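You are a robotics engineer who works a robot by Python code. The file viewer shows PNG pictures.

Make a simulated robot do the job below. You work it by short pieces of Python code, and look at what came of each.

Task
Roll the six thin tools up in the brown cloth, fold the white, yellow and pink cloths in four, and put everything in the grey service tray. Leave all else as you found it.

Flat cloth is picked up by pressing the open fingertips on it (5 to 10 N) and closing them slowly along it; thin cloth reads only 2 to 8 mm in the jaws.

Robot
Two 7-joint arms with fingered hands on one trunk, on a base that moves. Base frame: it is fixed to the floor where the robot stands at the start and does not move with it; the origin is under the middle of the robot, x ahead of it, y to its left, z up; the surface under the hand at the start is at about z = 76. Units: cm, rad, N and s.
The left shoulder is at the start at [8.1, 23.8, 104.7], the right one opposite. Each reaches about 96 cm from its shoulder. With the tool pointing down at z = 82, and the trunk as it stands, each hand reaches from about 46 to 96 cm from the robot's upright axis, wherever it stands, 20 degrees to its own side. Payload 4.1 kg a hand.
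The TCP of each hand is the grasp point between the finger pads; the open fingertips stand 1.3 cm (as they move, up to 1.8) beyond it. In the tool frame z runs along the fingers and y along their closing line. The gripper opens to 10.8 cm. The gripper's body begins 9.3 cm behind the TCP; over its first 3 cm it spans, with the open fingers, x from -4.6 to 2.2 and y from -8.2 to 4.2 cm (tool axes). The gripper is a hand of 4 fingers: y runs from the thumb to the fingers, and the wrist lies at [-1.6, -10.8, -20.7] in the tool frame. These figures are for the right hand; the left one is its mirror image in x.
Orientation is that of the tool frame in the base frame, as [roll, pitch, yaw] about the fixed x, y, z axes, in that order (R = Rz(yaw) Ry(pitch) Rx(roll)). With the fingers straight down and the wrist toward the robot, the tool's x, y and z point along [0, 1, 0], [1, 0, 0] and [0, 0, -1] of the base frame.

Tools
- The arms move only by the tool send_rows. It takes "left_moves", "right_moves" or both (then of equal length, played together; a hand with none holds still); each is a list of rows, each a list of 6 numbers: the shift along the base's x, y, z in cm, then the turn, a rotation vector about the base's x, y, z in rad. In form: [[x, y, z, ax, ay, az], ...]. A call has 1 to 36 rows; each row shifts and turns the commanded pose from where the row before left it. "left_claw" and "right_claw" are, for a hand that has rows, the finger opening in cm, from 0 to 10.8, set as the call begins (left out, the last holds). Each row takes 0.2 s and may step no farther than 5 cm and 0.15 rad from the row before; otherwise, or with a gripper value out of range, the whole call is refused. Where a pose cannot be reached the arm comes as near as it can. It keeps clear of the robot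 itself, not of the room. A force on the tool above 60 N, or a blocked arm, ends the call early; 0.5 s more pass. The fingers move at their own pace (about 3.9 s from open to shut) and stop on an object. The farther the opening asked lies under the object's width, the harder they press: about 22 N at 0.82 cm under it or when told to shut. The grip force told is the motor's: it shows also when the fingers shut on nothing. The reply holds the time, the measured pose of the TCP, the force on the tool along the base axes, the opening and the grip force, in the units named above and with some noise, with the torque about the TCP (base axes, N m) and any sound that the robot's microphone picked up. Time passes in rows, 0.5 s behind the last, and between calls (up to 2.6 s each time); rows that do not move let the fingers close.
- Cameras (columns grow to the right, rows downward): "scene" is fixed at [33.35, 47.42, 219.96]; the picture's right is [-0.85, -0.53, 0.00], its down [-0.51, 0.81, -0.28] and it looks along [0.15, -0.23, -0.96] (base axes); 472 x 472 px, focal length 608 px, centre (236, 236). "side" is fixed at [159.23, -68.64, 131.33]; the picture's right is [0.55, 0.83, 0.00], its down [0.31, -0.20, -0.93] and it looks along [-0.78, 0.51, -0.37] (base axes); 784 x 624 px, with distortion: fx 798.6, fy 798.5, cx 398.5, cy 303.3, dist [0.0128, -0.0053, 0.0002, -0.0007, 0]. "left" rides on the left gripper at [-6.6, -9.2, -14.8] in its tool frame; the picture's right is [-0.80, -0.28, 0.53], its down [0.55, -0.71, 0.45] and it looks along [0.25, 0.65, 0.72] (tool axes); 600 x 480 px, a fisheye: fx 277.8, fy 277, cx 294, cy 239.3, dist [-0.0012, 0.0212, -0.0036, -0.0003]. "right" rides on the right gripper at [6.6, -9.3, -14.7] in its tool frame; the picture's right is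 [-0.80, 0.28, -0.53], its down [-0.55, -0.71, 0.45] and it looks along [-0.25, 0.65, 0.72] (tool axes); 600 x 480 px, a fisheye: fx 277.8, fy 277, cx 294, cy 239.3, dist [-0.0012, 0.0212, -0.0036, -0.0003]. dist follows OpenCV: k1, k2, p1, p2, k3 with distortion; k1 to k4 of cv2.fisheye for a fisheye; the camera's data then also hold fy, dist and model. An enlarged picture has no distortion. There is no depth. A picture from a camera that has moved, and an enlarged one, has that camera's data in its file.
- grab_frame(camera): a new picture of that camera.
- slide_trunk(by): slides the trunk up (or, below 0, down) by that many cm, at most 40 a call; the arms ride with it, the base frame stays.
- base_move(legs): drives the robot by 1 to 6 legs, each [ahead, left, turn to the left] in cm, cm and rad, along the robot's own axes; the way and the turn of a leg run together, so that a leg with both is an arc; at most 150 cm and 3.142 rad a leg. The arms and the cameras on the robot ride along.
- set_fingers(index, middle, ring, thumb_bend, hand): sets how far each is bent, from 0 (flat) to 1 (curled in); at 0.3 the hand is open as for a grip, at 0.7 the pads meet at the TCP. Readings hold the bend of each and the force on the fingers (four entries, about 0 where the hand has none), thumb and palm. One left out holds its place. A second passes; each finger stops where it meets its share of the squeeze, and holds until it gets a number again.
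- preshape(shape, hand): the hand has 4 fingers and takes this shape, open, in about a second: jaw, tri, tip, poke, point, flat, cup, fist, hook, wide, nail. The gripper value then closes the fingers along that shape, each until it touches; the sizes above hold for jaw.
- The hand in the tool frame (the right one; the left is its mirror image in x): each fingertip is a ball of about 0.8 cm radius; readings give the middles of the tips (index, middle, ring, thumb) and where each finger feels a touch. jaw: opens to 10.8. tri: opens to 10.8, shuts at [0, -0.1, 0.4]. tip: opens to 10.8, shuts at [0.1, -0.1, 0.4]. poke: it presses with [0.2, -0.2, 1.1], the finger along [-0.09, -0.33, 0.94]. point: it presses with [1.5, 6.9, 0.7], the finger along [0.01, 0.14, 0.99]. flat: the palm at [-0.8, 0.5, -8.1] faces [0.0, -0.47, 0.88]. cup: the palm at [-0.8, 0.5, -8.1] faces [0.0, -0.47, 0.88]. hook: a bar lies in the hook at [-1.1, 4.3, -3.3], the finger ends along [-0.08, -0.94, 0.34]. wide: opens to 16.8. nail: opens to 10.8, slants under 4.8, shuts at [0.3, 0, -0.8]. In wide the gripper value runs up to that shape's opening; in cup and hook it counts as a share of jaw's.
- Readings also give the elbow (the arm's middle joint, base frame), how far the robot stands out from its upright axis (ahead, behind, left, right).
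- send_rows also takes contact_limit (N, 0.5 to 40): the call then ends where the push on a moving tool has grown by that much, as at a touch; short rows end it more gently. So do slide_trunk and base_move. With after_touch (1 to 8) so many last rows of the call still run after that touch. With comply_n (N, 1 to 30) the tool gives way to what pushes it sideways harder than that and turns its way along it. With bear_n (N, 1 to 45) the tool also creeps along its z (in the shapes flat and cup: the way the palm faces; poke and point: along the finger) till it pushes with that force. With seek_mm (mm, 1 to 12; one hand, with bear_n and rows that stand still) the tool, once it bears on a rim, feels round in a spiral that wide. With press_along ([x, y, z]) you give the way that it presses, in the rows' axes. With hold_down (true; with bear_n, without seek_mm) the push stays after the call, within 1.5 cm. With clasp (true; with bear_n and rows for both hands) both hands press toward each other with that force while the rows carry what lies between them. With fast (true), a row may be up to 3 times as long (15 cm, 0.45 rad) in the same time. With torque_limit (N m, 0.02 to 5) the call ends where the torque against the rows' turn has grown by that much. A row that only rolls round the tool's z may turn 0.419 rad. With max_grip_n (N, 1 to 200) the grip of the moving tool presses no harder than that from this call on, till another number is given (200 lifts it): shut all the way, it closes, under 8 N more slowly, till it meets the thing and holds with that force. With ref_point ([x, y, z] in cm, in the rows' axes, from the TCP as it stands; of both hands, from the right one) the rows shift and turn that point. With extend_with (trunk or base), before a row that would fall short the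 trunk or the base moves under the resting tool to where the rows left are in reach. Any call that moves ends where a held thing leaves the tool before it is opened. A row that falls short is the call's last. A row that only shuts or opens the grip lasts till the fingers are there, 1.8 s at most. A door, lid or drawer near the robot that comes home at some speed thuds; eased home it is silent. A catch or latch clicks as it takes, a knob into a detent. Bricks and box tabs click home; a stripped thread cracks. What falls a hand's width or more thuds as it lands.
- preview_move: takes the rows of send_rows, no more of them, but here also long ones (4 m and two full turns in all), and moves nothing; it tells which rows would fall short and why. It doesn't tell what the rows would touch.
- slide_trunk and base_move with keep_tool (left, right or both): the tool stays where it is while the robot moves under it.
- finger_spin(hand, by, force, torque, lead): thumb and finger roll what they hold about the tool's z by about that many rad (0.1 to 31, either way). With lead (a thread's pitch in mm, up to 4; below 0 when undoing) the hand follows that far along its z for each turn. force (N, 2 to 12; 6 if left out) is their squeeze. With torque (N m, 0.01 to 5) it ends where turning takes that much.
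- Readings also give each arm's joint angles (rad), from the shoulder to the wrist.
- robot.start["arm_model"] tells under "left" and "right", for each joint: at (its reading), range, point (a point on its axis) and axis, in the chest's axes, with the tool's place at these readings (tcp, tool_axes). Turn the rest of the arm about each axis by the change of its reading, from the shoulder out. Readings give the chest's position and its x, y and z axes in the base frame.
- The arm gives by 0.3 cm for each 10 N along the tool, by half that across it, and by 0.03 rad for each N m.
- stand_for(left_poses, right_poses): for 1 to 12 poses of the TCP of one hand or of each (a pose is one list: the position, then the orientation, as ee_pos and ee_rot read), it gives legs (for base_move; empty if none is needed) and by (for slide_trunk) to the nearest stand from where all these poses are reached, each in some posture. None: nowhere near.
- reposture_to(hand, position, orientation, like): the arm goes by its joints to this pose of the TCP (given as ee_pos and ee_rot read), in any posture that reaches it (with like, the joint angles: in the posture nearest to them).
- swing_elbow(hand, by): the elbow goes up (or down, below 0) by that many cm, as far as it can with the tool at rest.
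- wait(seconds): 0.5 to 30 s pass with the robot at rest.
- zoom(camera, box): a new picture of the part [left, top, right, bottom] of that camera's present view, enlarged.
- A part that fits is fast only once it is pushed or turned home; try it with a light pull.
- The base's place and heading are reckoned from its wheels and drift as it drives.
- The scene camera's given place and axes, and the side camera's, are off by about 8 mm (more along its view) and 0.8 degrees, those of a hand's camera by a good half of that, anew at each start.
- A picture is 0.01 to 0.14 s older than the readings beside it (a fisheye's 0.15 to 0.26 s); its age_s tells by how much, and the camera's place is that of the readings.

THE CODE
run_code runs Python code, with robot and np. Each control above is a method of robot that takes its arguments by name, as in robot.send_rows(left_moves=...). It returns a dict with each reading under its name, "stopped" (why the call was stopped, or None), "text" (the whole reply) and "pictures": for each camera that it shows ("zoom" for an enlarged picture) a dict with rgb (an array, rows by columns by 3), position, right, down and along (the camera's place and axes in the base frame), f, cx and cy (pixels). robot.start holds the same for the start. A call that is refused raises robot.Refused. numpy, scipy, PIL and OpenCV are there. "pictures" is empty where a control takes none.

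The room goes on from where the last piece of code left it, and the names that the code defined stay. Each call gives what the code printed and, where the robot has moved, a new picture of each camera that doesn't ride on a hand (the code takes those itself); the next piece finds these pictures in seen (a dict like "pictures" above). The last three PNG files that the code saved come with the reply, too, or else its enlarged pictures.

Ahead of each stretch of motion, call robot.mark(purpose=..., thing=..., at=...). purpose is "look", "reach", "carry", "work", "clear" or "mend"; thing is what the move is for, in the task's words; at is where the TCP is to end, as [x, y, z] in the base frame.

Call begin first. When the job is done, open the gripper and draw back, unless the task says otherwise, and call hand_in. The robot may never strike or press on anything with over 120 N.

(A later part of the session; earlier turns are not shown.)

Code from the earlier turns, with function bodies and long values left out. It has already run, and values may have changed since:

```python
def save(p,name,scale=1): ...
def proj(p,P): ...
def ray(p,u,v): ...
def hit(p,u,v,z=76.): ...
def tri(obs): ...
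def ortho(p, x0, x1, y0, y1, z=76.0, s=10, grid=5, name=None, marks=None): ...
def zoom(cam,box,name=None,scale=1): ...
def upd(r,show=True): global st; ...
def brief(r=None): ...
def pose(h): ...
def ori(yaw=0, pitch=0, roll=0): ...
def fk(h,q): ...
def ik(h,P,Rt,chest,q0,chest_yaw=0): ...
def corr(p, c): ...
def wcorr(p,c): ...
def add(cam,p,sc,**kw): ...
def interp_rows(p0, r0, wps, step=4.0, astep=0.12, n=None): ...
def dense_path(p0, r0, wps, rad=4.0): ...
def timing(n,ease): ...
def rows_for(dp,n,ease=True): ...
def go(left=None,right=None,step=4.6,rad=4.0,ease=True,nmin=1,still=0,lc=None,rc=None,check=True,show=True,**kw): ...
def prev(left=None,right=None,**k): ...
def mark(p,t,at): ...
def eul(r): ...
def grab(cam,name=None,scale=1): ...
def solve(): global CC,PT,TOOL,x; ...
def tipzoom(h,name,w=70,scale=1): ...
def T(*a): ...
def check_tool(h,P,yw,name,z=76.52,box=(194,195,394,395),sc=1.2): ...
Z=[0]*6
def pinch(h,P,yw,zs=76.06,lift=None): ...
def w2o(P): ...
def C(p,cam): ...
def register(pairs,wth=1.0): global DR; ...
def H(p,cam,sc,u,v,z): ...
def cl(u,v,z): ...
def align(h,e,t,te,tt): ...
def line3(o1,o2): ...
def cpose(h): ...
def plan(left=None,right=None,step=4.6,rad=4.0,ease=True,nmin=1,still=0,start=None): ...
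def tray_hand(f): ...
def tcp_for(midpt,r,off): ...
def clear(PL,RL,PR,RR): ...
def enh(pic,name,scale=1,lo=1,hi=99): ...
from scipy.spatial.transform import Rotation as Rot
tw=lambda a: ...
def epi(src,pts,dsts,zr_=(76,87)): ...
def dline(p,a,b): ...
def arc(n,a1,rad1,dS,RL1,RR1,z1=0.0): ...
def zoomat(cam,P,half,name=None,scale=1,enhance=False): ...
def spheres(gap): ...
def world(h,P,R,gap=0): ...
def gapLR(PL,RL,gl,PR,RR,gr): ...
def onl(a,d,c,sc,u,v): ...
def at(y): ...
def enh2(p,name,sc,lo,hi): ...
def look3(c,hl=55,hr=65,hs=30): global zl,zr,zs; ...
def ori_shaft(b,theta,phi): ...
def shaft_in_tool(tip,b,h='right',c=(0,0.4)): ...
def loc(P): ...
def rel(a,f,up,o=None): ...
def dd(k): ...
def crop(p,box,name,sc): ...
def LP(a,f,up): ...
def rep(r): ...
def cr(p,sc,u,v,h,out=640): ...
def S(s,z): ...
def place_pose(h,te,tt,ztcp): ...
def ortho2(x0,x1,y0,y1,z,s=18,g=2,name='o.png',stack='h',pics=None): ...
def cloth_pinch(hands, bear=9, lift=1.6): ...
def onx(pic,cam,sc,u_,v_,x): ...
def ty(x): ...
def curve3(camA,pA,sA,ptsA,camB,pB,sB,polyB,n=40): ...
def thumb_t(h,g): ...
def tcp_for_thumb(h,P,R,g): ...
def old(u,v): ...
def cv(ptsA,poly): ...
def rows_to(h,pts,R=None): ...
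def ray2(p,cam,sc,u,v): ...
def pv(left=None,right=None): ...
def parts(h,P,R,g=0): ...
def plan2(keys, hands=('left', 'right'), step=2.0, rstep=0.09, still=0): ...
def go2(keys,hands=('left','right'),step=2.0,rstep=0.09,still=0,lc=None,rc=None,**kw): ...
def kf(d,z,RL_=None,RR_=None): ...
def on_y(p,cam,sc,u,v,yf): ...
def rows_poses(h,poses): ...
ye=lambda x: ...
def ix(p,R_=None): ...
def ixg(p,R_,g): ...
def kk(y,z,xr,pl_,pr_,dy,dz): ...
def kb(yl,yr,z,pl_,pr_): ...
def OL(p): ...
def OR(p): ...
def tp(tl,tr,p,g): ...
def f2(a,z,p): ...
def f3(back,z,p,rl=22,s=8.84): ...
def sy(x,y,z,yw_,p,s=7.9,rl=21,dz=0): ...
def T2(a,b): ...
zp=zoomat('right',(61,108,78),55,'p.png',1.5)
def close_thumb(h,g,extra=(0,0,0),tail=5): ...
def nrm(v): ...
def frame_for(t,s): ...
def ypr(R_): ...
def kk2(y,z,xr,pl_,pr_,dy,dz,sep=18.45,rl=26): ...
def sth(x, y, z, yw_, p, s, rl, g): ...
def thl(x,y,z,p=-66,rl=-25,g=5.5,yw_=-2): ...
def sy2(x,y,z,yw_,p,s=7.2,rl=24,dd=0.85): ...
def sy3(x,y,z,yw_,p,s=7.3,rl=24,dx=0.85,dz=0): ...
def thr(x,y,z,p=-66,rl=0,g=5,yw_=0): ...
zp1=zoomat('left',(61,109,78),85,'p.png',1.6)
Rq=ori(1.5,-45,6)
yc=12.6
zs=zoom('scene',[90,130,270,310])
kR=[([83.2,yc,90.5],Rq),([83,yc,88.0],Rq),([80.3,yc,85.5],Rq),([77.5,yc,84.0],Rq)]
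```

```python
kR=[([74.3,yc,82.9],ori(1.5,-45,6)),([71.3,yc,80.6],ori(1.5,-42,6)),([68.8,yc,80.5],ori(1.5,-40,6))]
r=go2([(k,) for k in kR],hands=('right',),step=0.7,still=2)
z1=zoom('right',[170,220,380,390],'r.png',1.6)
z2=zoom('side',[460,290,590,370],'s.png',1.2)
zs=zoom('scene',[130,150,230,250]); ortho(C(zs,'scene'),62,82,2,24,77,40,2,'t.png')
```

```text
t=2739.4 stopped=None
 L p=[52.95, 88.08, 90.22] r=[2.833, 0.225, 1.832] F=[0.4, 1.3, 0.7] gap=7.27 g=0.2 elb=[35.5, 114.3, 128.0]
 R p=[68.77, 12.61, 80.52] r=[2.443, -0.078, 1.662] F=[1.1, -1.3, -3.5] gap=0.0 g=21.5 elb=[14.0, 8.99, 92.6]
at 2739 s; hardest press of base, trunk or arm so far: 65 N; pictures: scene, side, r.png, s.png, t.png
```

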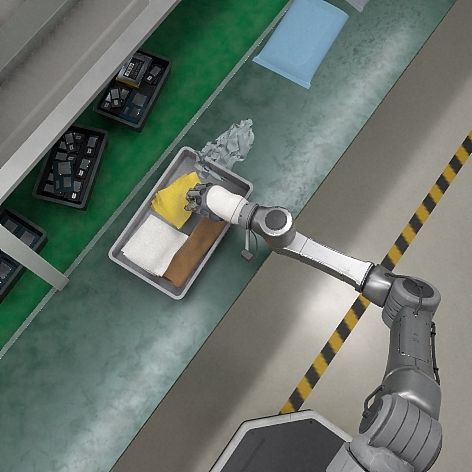

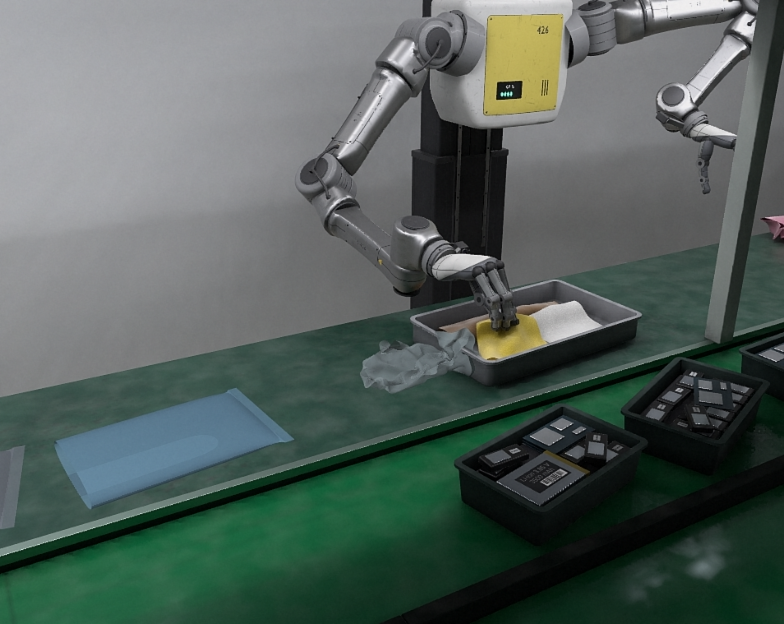

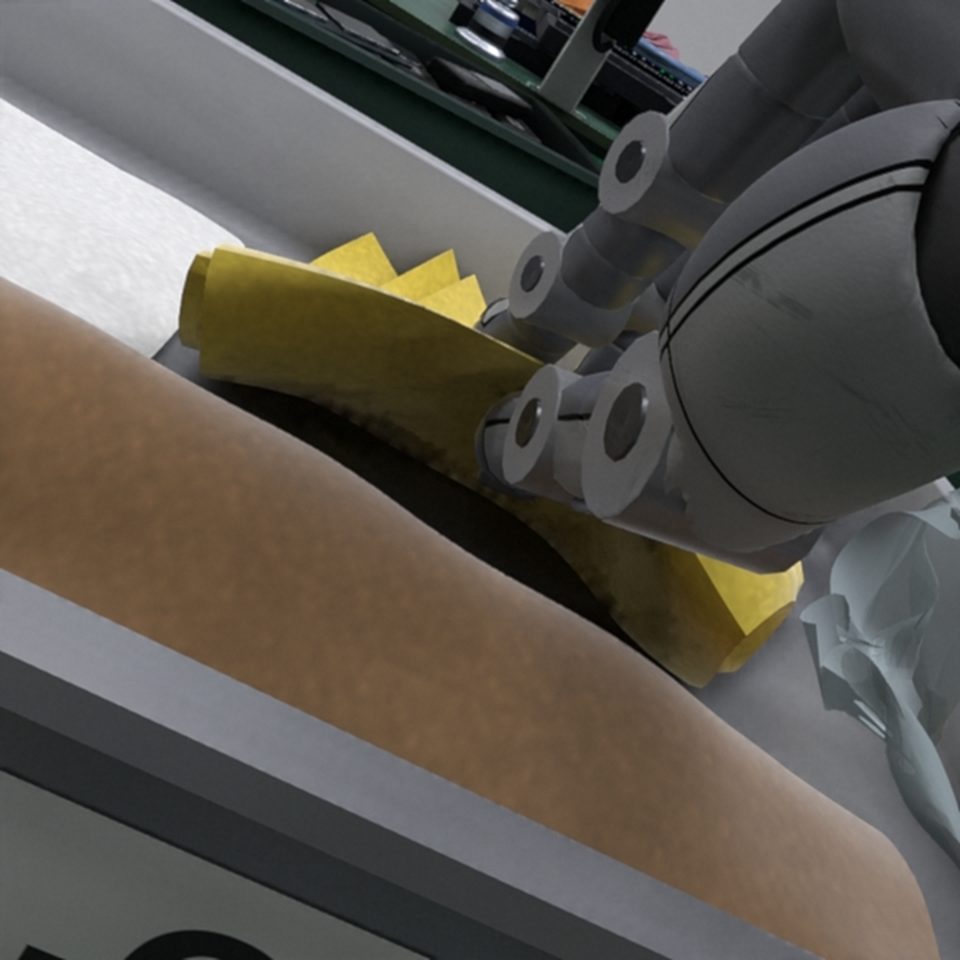

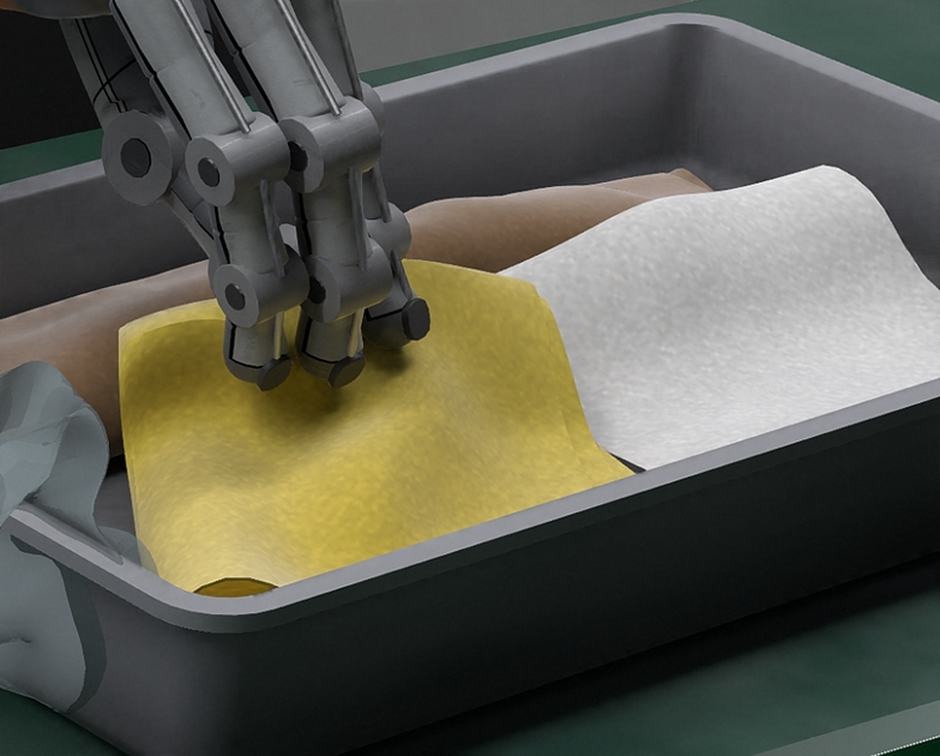

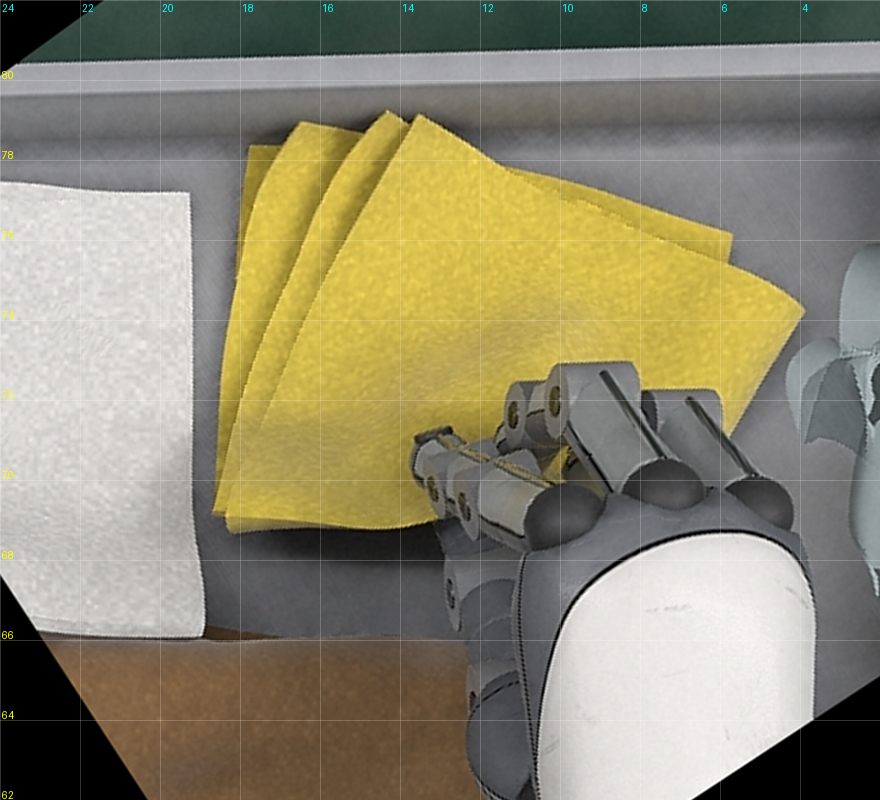

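```python
mark('mend','yellow cloth',[68,yc,83.5])
kR=[([68.6,yc+0.2,82.5],ori(5,-44,4)),([68.0,yc+0.4,84.0],ori(8,-48,2))]
r=go2([(k,) for k in kR],hands=('right',),step=0.6,still=2)
z1=zoom('right',[170,220,400,420],'r.png',1.5)
z2=zoom('side',[460,280,590,370],'s.png',1.2)
zs=zoom('scene',[130,150,230,250]); ortho(C(zs,'scene'),62,82,2,24,77,40,2,'t.png')
```

```text
t=2741.9 stopped=None
 L p=[52.95, 88.09, 90.22] r=[2.833, 0.225, 1.832] F=[0.3, 1.3, 0.4] gap=7.27 g=0.2 elb=[35.5, 114.3, 128.0]
 R p=[68.03, 13.0, 83.97] r=[2.305, -0.027, 1.737] F=[0.6, -1.2, -4.6] gap=0.0 g=21.9 elb=[12.7, 11.8, 89.8]
at 2742 s; hardest press of base, trunk or arm so far: 65 N; pictures: scene, side, r.png, s.png, t.png
```

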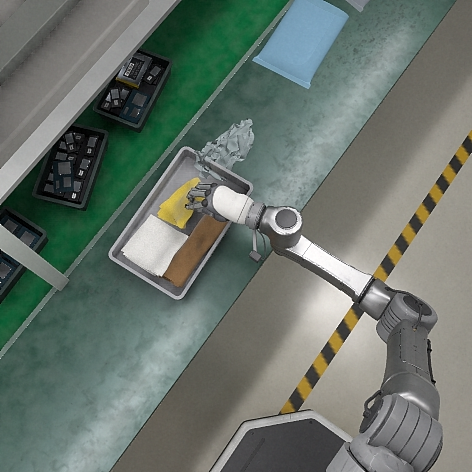

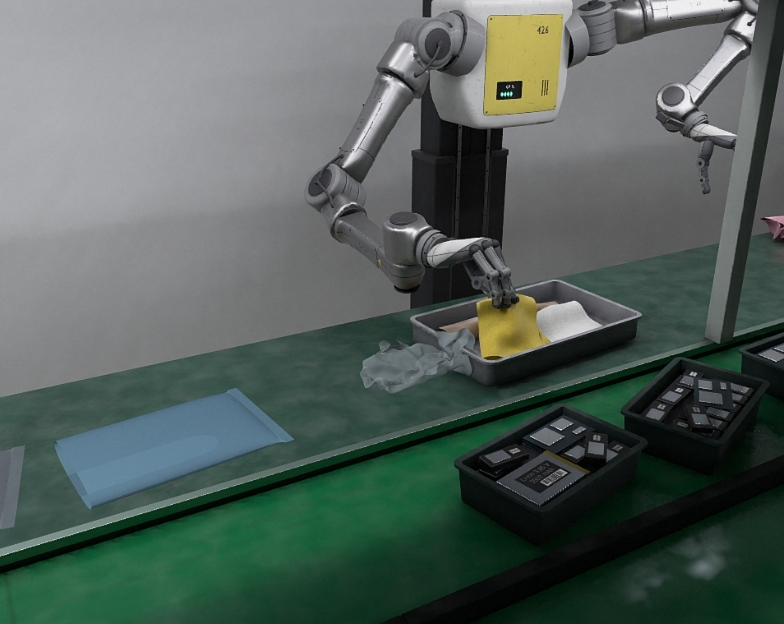

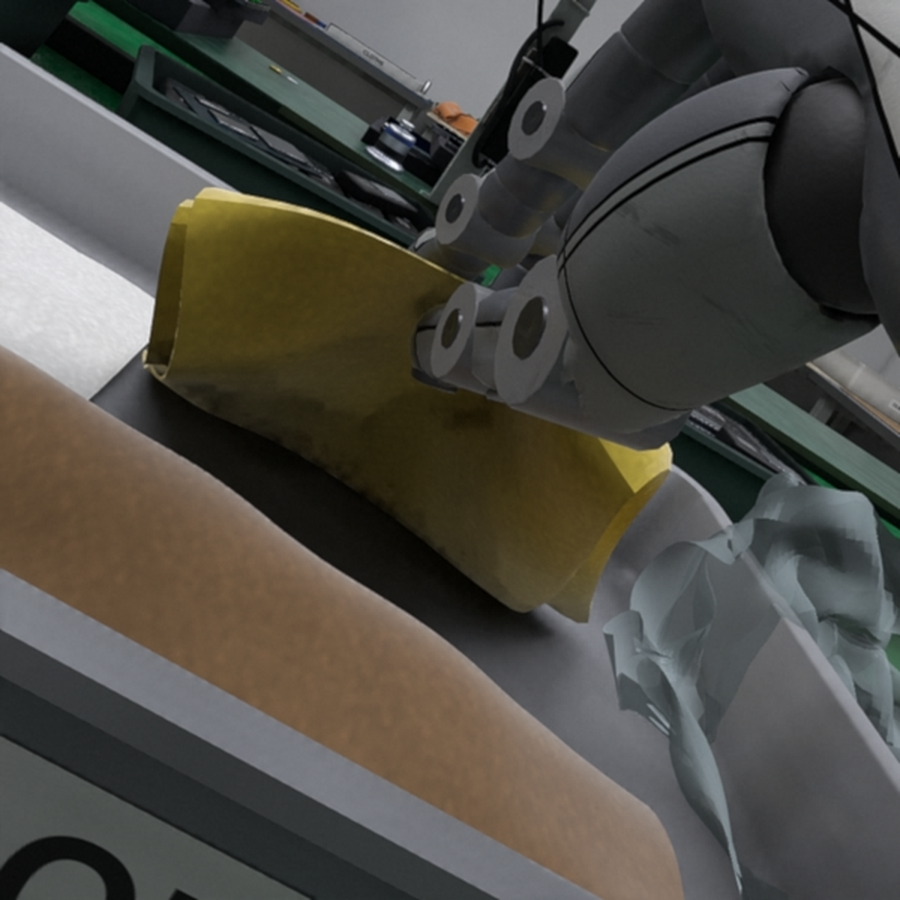

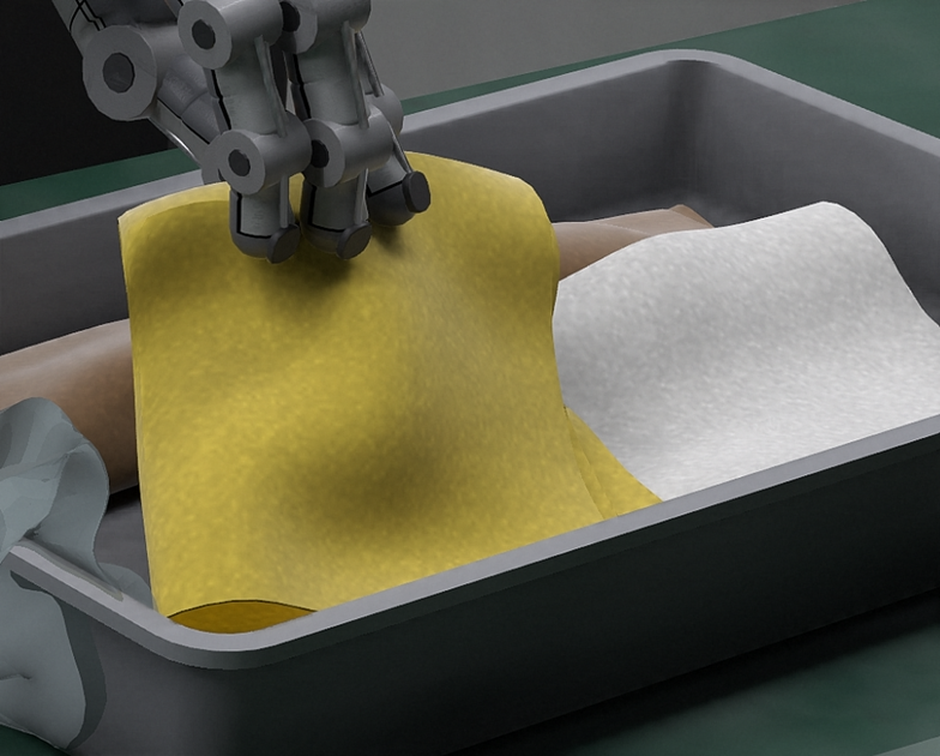

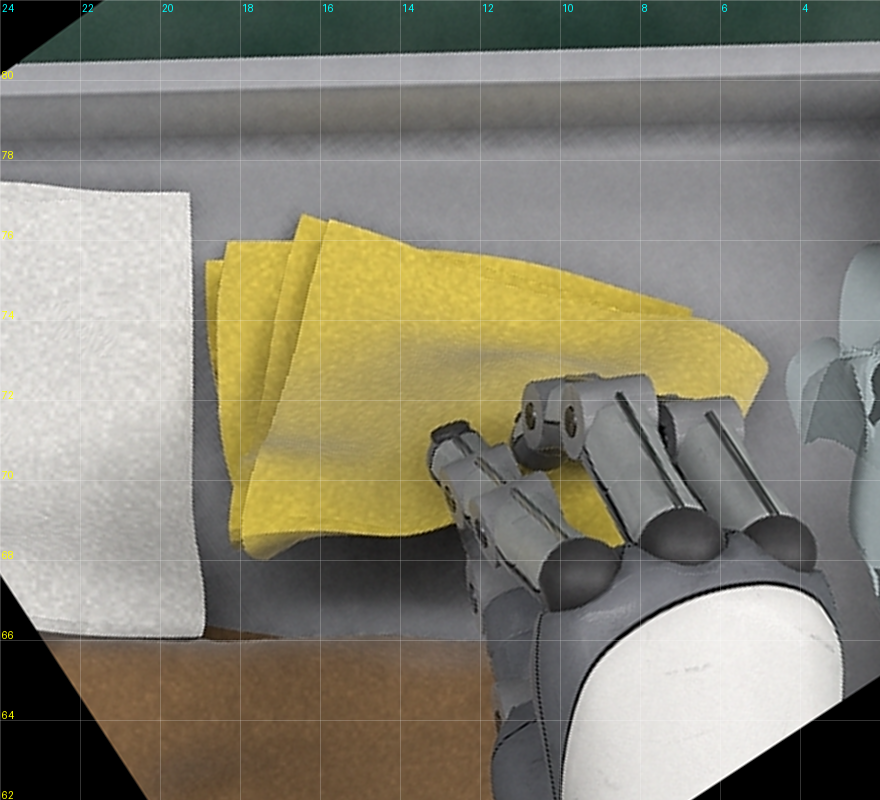

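```python
mark('carry','yellow cloth',[67.4,13.2,81])
kR=[([67.6,13.2,82.5],ori(9,-46,0)),([67.4,13.3,81.0],ori(9,-42,0))]
r=go2([(k,) for k in kR],hands=('right',),step=0.6,still=1)
z2=zoom('side',[460,280,590,370],'s.png',1.2)
zs=zoom('scene',[130,150,230,250]); ortho(C(zs,'scene'),62,82,2,24,77,40,2,'t.png')
```

```text
t=2744.1 stopped=None
 L p=[52.94, 88.09, 90.22] r=[2.833, 0.225, 1.832] F=[0.3, 1.4, 0.4] gap=7.27 g=0.1 elb=[35.5, 114.3, 128.0]
 R p=[67.33, 13.25, 80.99] r=[2.409, 0.005, 1.727] F=[0.4, -1.9, -2.6] gap=0.0 g=21.7 elb=[12.4, 9.8, 91.6]
at 2744 s; hardest press of base, trunk or arm so far: 65 N; pictures: scene, side, s.png, t.png
```

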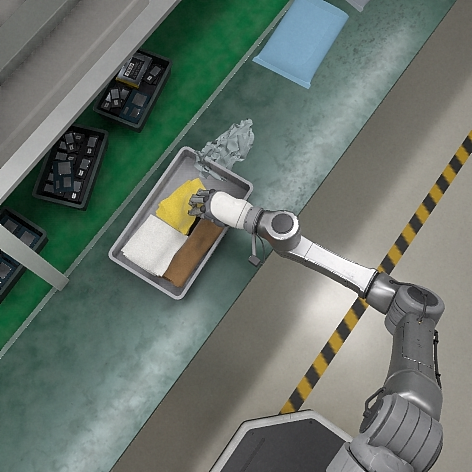

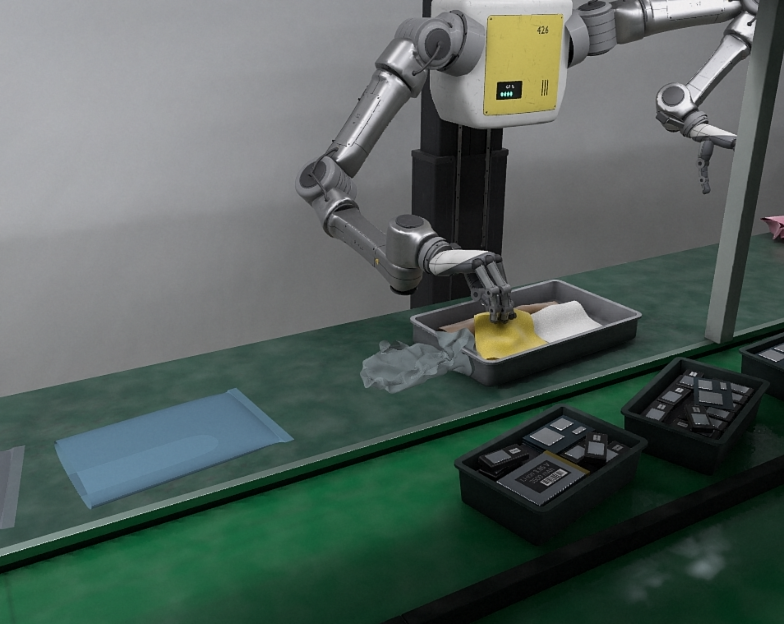

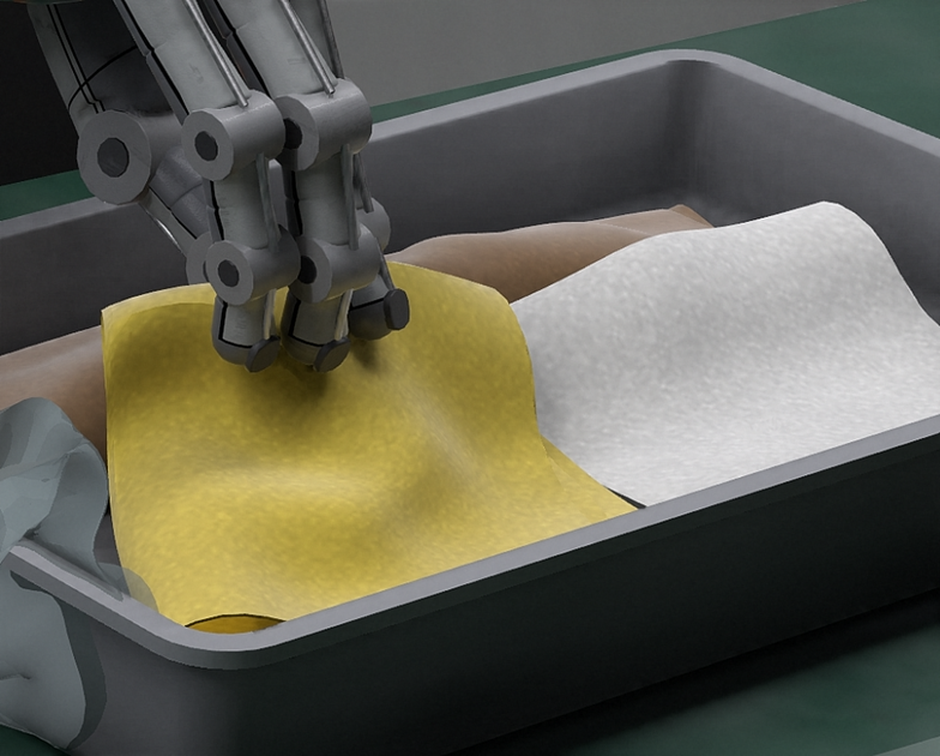

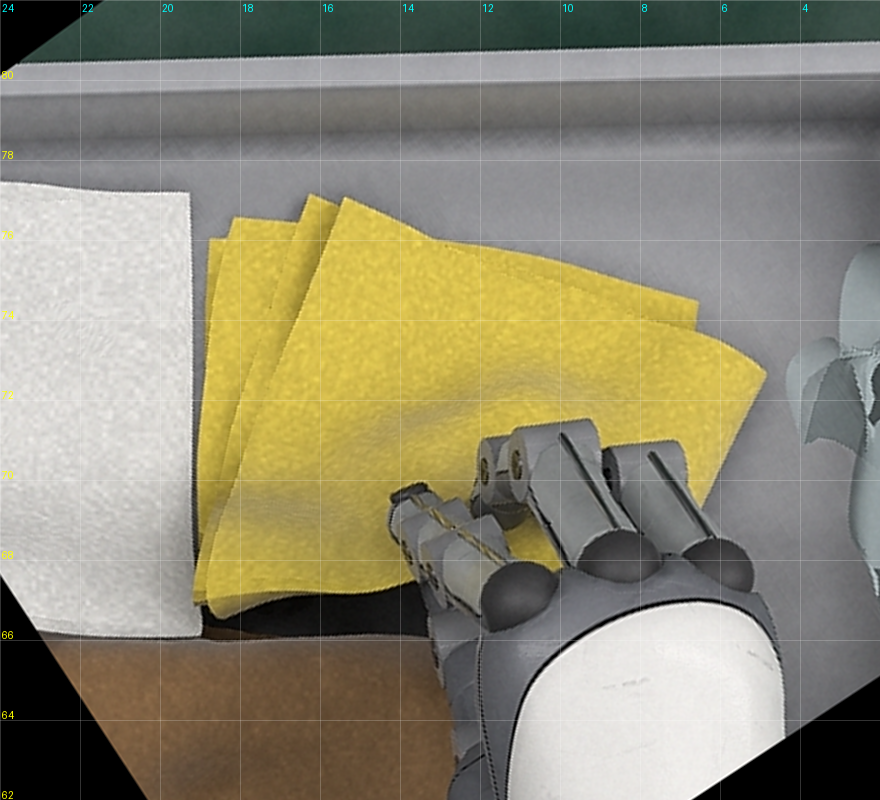

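```python
mark('clear','yellow cloth',[61,13,86])
PR,RR=cpose('right')
r=upd(robot.send_rows(right_moves=[[0,0,0.15,0,0,0],[0,0,0.2,0,0,0],[0,0,0.2,0,0,0],[0,0,0.15,0,0,0],Z,Z],right_claw=2.6),True)
kR=[([65.3,13.0,82.2],ori(9,-38,0)),([62.8,12.7,83.4],ori(9,-35,0)),([60,13,87],ori(8,-25,0))]
r=go2([(k,) for k in kR],hands=('right',),step=0.9,still=1)
z2=zoom('side',[460,280,590,370],'s.png',1.2); z1=zoomat('right',(71,13,77),110,'r.png',1.5)
zs=zoom('scene',[130,150,230,250]); ortho(C(zs,'scene'),62,82,2,24,77,40,2,'t.png')
```

```text
t=2745.4 stopped=None
 L p=[52.94, 88.09, 90.22] r=[2.833, 0.225, 1.832] F=[0.3, 1.4, 0.6] gap=7.27 g=0.0 elb=[35.5, 114.3, 128.0]
 R p=[67.39, 13.32, 81.73] r=[2.409, 0.005, 1.727] F=[0.6, -1.6, -4.2] gap=2.65 g=0.1 elb=[12.5, 9.2, 92.2]
t=2748.6 stopped=None
 L p=[52.94, 88.05, 90.23] r=[2.833, 0.225, 1.832] F=[0.0, 1.2, 0.7] gap=7.27 g=0.1 elb=[35.5, 114.3, 128.0]
 R p=[59.94, 12.93, 86.91] r=[2.707, -0.006, 1.713] F=[2.5, -1.2, -2.6] gap=2.65 g=0.1 elb=[12.4, -1.7, 113.9]
at 2749 s; hardest press of base, trunk or arm so far: 65 N; pictures: scene, side, s.png, r.png, t.png
```

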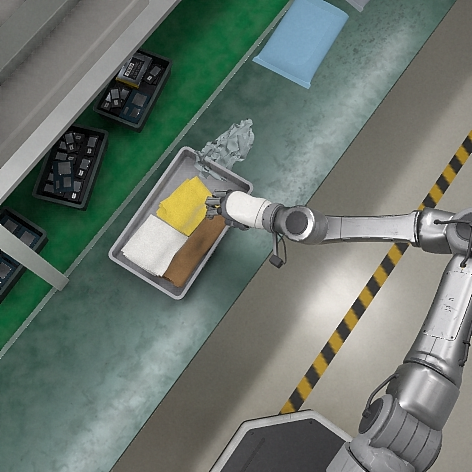

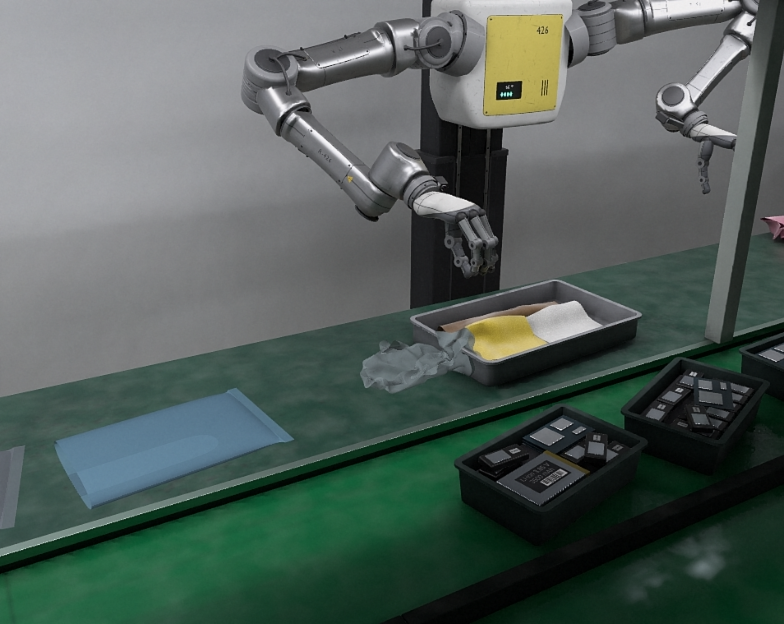

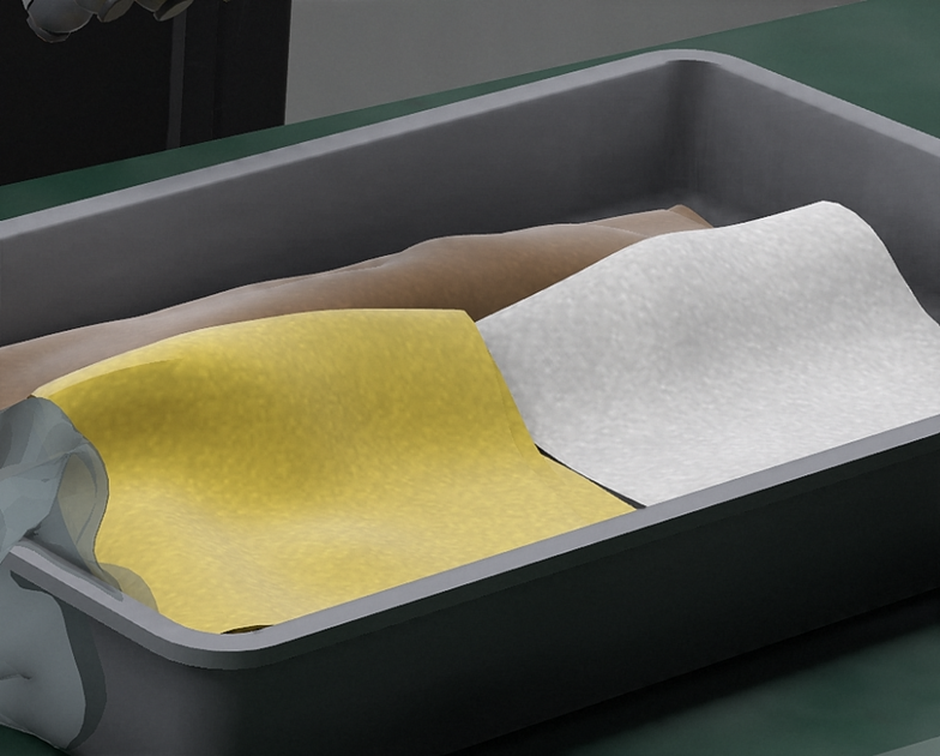

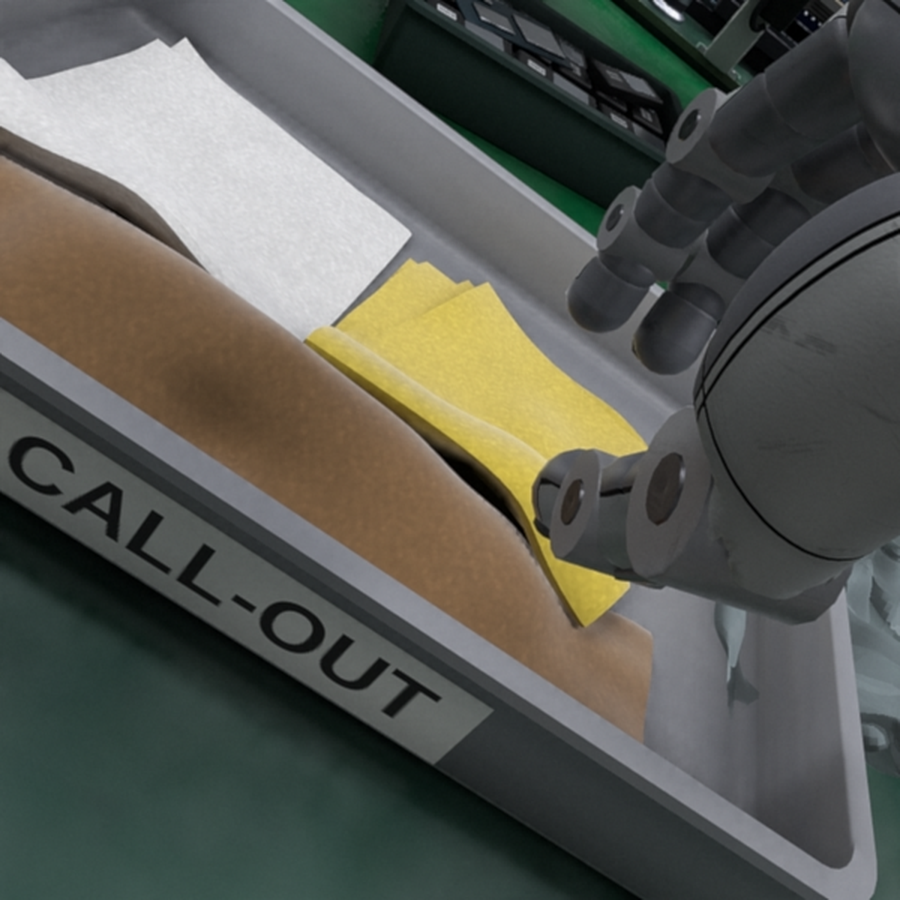

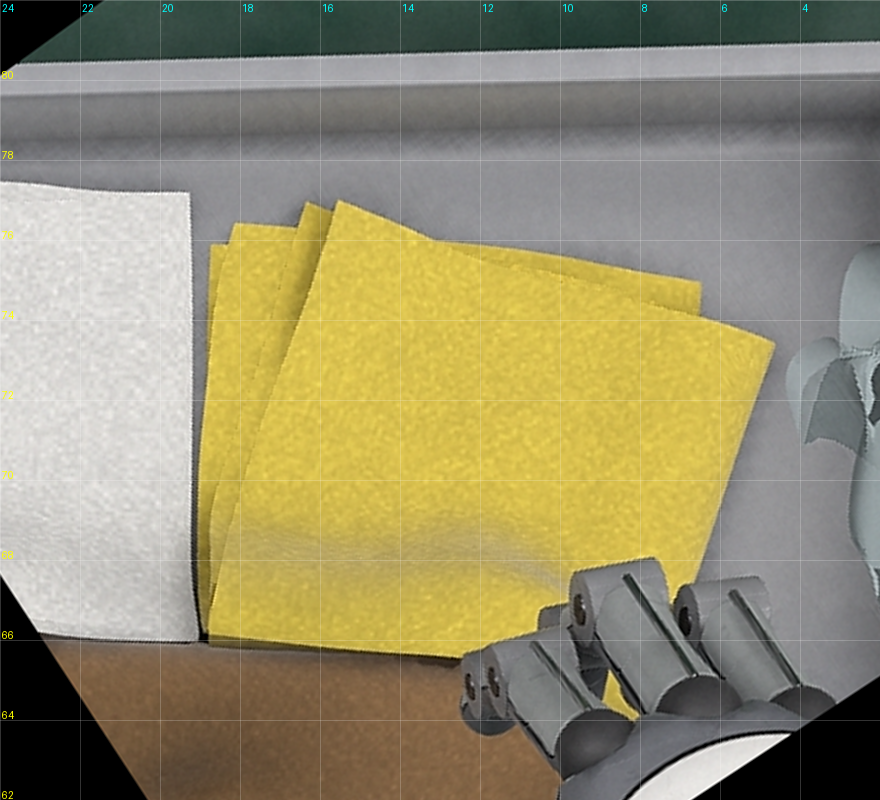

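```python
def TP(a,b): return T(('right',zp,1.5,*a),('left',zp1,1.6,*b))
for n,a,b in [('P1',(688,668),(692,398)),('P2',(470,518),(533,655)),('tip',(387,624),(586,733)),('peak',(735,458),(494,218)),('e',(560,553),(565,508))]: print(n,TP(a,b))
_=curve3('left',zp1,1.6,[(670,423),(640,455),(610,473),(585,490)],'right',zp,1.5,[(688,668),(660,660),(635,645),(618,622),(600,592),(580,570),(560,553)],400)
_=curve3('left',zp1,1.6,[(660,380),(620,355),(590,325),(570,290),(545,255),(515,228)],'right',zp,1.5,[(688,668),(680,630),(680,595),(688,565),(715,535),(733,500),(737,465)],400)
# grab a side view too
zc=zoom('side',[744,200,784,250],'s.png',1.4)
def go2(keys,hands=('left','right'),step=2.0,rstep=0.09,still=0,lc=None,rc=None,**kw):
    a=plan2(keys,hands,step,rstep,still); n=len(a[hands[0]+'_moves'])
    if n<=36: t=robot.preview_move(**a)['text']
    else:
        m=int(np.ceil(n/36)); b={}
        for k,v in a.items():
            v=np.array(v); b[k]=[list(v[i:i+m,:3].sum(0))+list(functools.reduce(lambda A,w: Rot.from_rotvec(w)*A,v[i:i+m,3:],Rot.identity()).as_rotvec()) for i in range(0,n,m)]
        t=robot.preview_move(**b)['text']
    if 'fall short' in t: print('PREVIEW:',t); raise RuntimeError('out of reach')
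    for i in range(0,n,36):
        b={k:v[i:i+36] for k,v in a.items()}
        if lc is not None: b['left_claw']=lc
        if rc is not None: b['right_claw']=rc
        r=upd(robot.send_rows(**b,**kw),True)
        if r['stopped']: raise RuntimeError('stopped')
    for h,(p,R_) in zip(hands,keys[-1]):
        if np.linalg.norm(np.array(r[h+'_ee_pos'])-np.array(p,float))>1.0: print(r['text'][:400]); raise RuntimeError('ended short')
    return r
import functools
```

```text
P1 (array([ 66.56, 106.97,  76.16]), array([0.2, 0.2]))
P2 (array([ 58.66, 102.93,  79.73]), array([0.17, 0.17]))
tip (array([ 57.86, 102.26,  76.58]), array([0.15, 0.15]))
peak (array([ 66.98, 113.22,  80.41]), array([0.14, 0.14]))
e (array([ 61.87, 106.34,  78.19]), array([0.26, 0.26]))
(670, 423) (array([ 65.8, 106.8,  76.3]), 0.0, (672, 663))
(640, 455) (array([ 64.6, 106.7,  76.4]), 0.0, (634, 643))
(610, 473) (array([ 63.6, 106.6,  77.1]), 0.0, (613, 613))
(585, 490) (array([ 62.8, 106.4,  77.8]), 0.0, (595, 587))
(660, 380) (array([ 66.7, 108.4,  75.8]), 0.0, (685, 657))
(620, 355) (array([ 66.6, 109.9,  76.1]), 0.0, (680, 622))
(590, 325) (array([ 66.8, 111.5,  76.2]), 0.0, (680, 597))
(570, 290) (array([ 67.4, 113.5,  75.7]), 0.0, (682, 585))
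(545, 255) (array([ 67.8, 114.9,  76.1]), 0.0, (694, 558))
(515, 228) (array([ 67.4, 113.4,  79.3]), 0.0, (733, 495))
at 2749 s; hardest press of base, trunk or arm so far: 65 N; pictures: s.png
```

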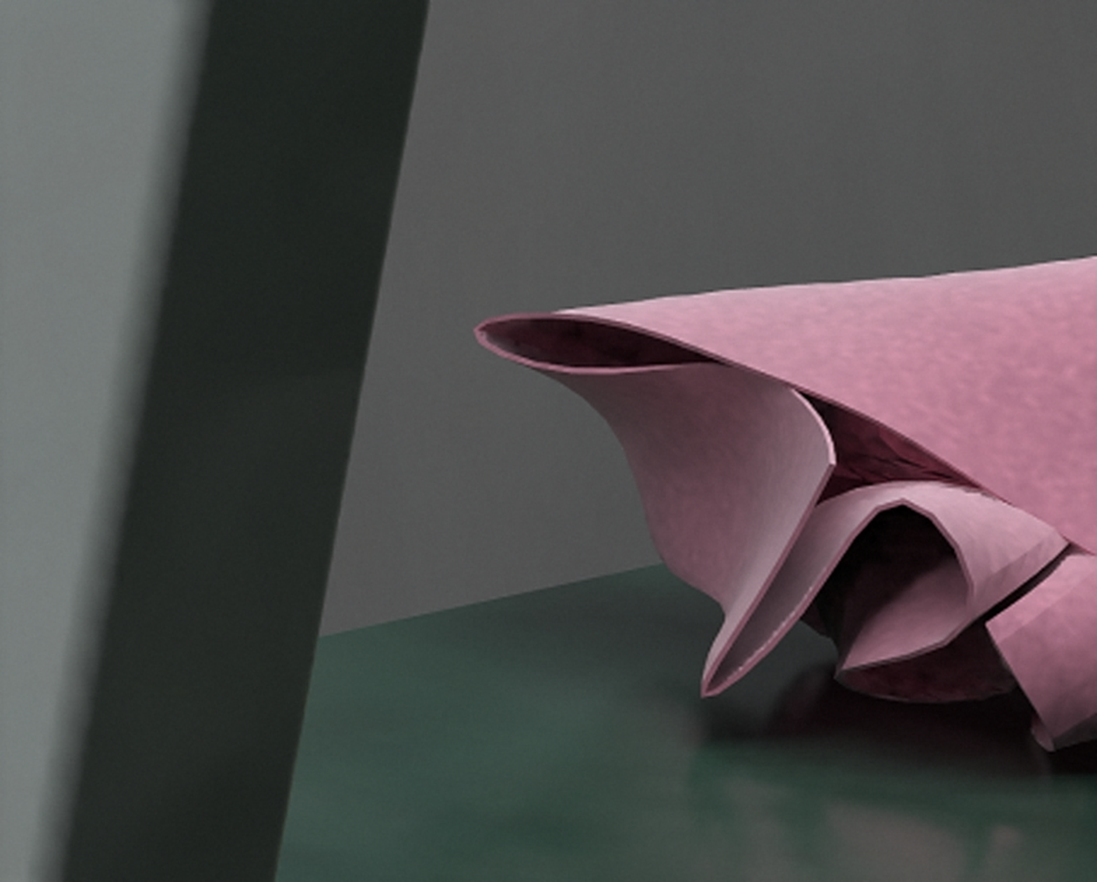

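```python
for yw_ in (-127,-115,-100):
    for p_ in (0,-15):
        kL=[([56,92,90],ori(-40,-10,-5)),([57,99,88],ori(yw_*0.85,p_,0)),([57.5,103,85],ori(yw_,p_,0)),([57.5,103,79],ori(yw_,p_,0))]
        print(yw_,p_,pv(kL,None)[:200])
kR=[([60,35,91],ori(20,-22,0)),([61,58,89],ori(45,-22,0)),([64,78,85],ori(62,-30,0))]
print(pv(None,kR)[:200])
```

```text
-127 0 every row is in reach
-127 -15 every row is in reach
-115 0 every row is in reach
-115 -15 every row is in reach
-100 0 every row is in reach
-100 -15 every row is in reach
every row is in reach
at 2749 s; hardest press of base, trunk or arm so far: 65 N; pictures: scene, side
```

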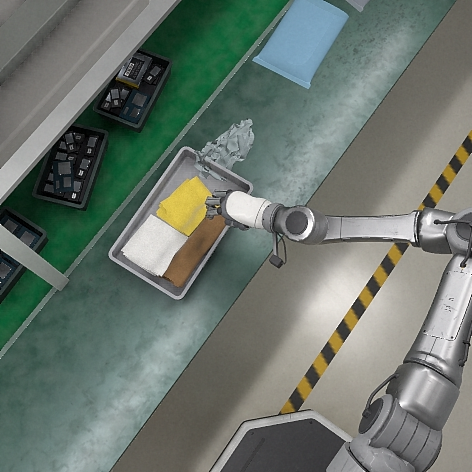

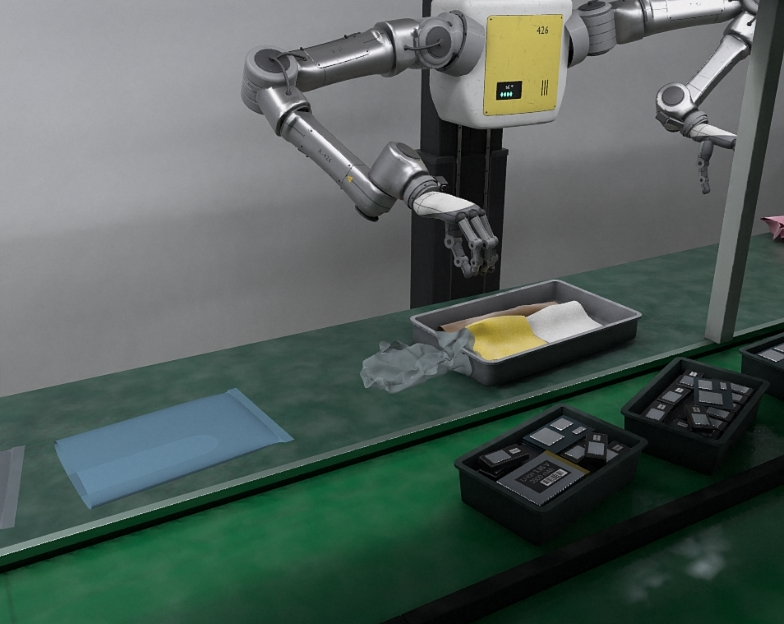

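```python
kL=[([55,91,90],ori(-30,-12,-8)),([57,97,88.5],ori(-85,0,0)),([58,102,85.5],ori(-115,10,0))]
kR=[([60,35,91],ori(20,-22,0)),([62,58,89],ori(45,-24,0)),([66,78,86],ori(62,-28,0))]
mark('reach','pink cloth',kL[-1][0])
r=go2(list(zip(kL,kR)),step=3.2,rstep=0.12,still=1,lc=4,rc=5)
za=zoomat('left',(59,104,79),75,'l.png',1.6); zb=zoomat('right',(60,105,78.5),45,'r.png',1.6); pL=grab('left','l2.png',2)
```

```text
t=2755.0 stopped=None
 L p=[57.94, 102.16, 85.49] r=[-2.96, 0.002, -0.431] F=[2.4, -1.1, 1.0] gap=4.0 g=0.1 elb=[31.9, 117.3, 118.7]
 R p=[66.05, 78.02, 86.1] r=[2.649, 0.002, 2.654] F=[0.7, -3.3, -2.3] gap=4.84 g=0.1 elb=[45.7, 28.9, 104.6]
at 2755 s; hardest press of base, trunk or arm so far: 65 N; pictures: scene, side, l.png, r.png, l2.png
```

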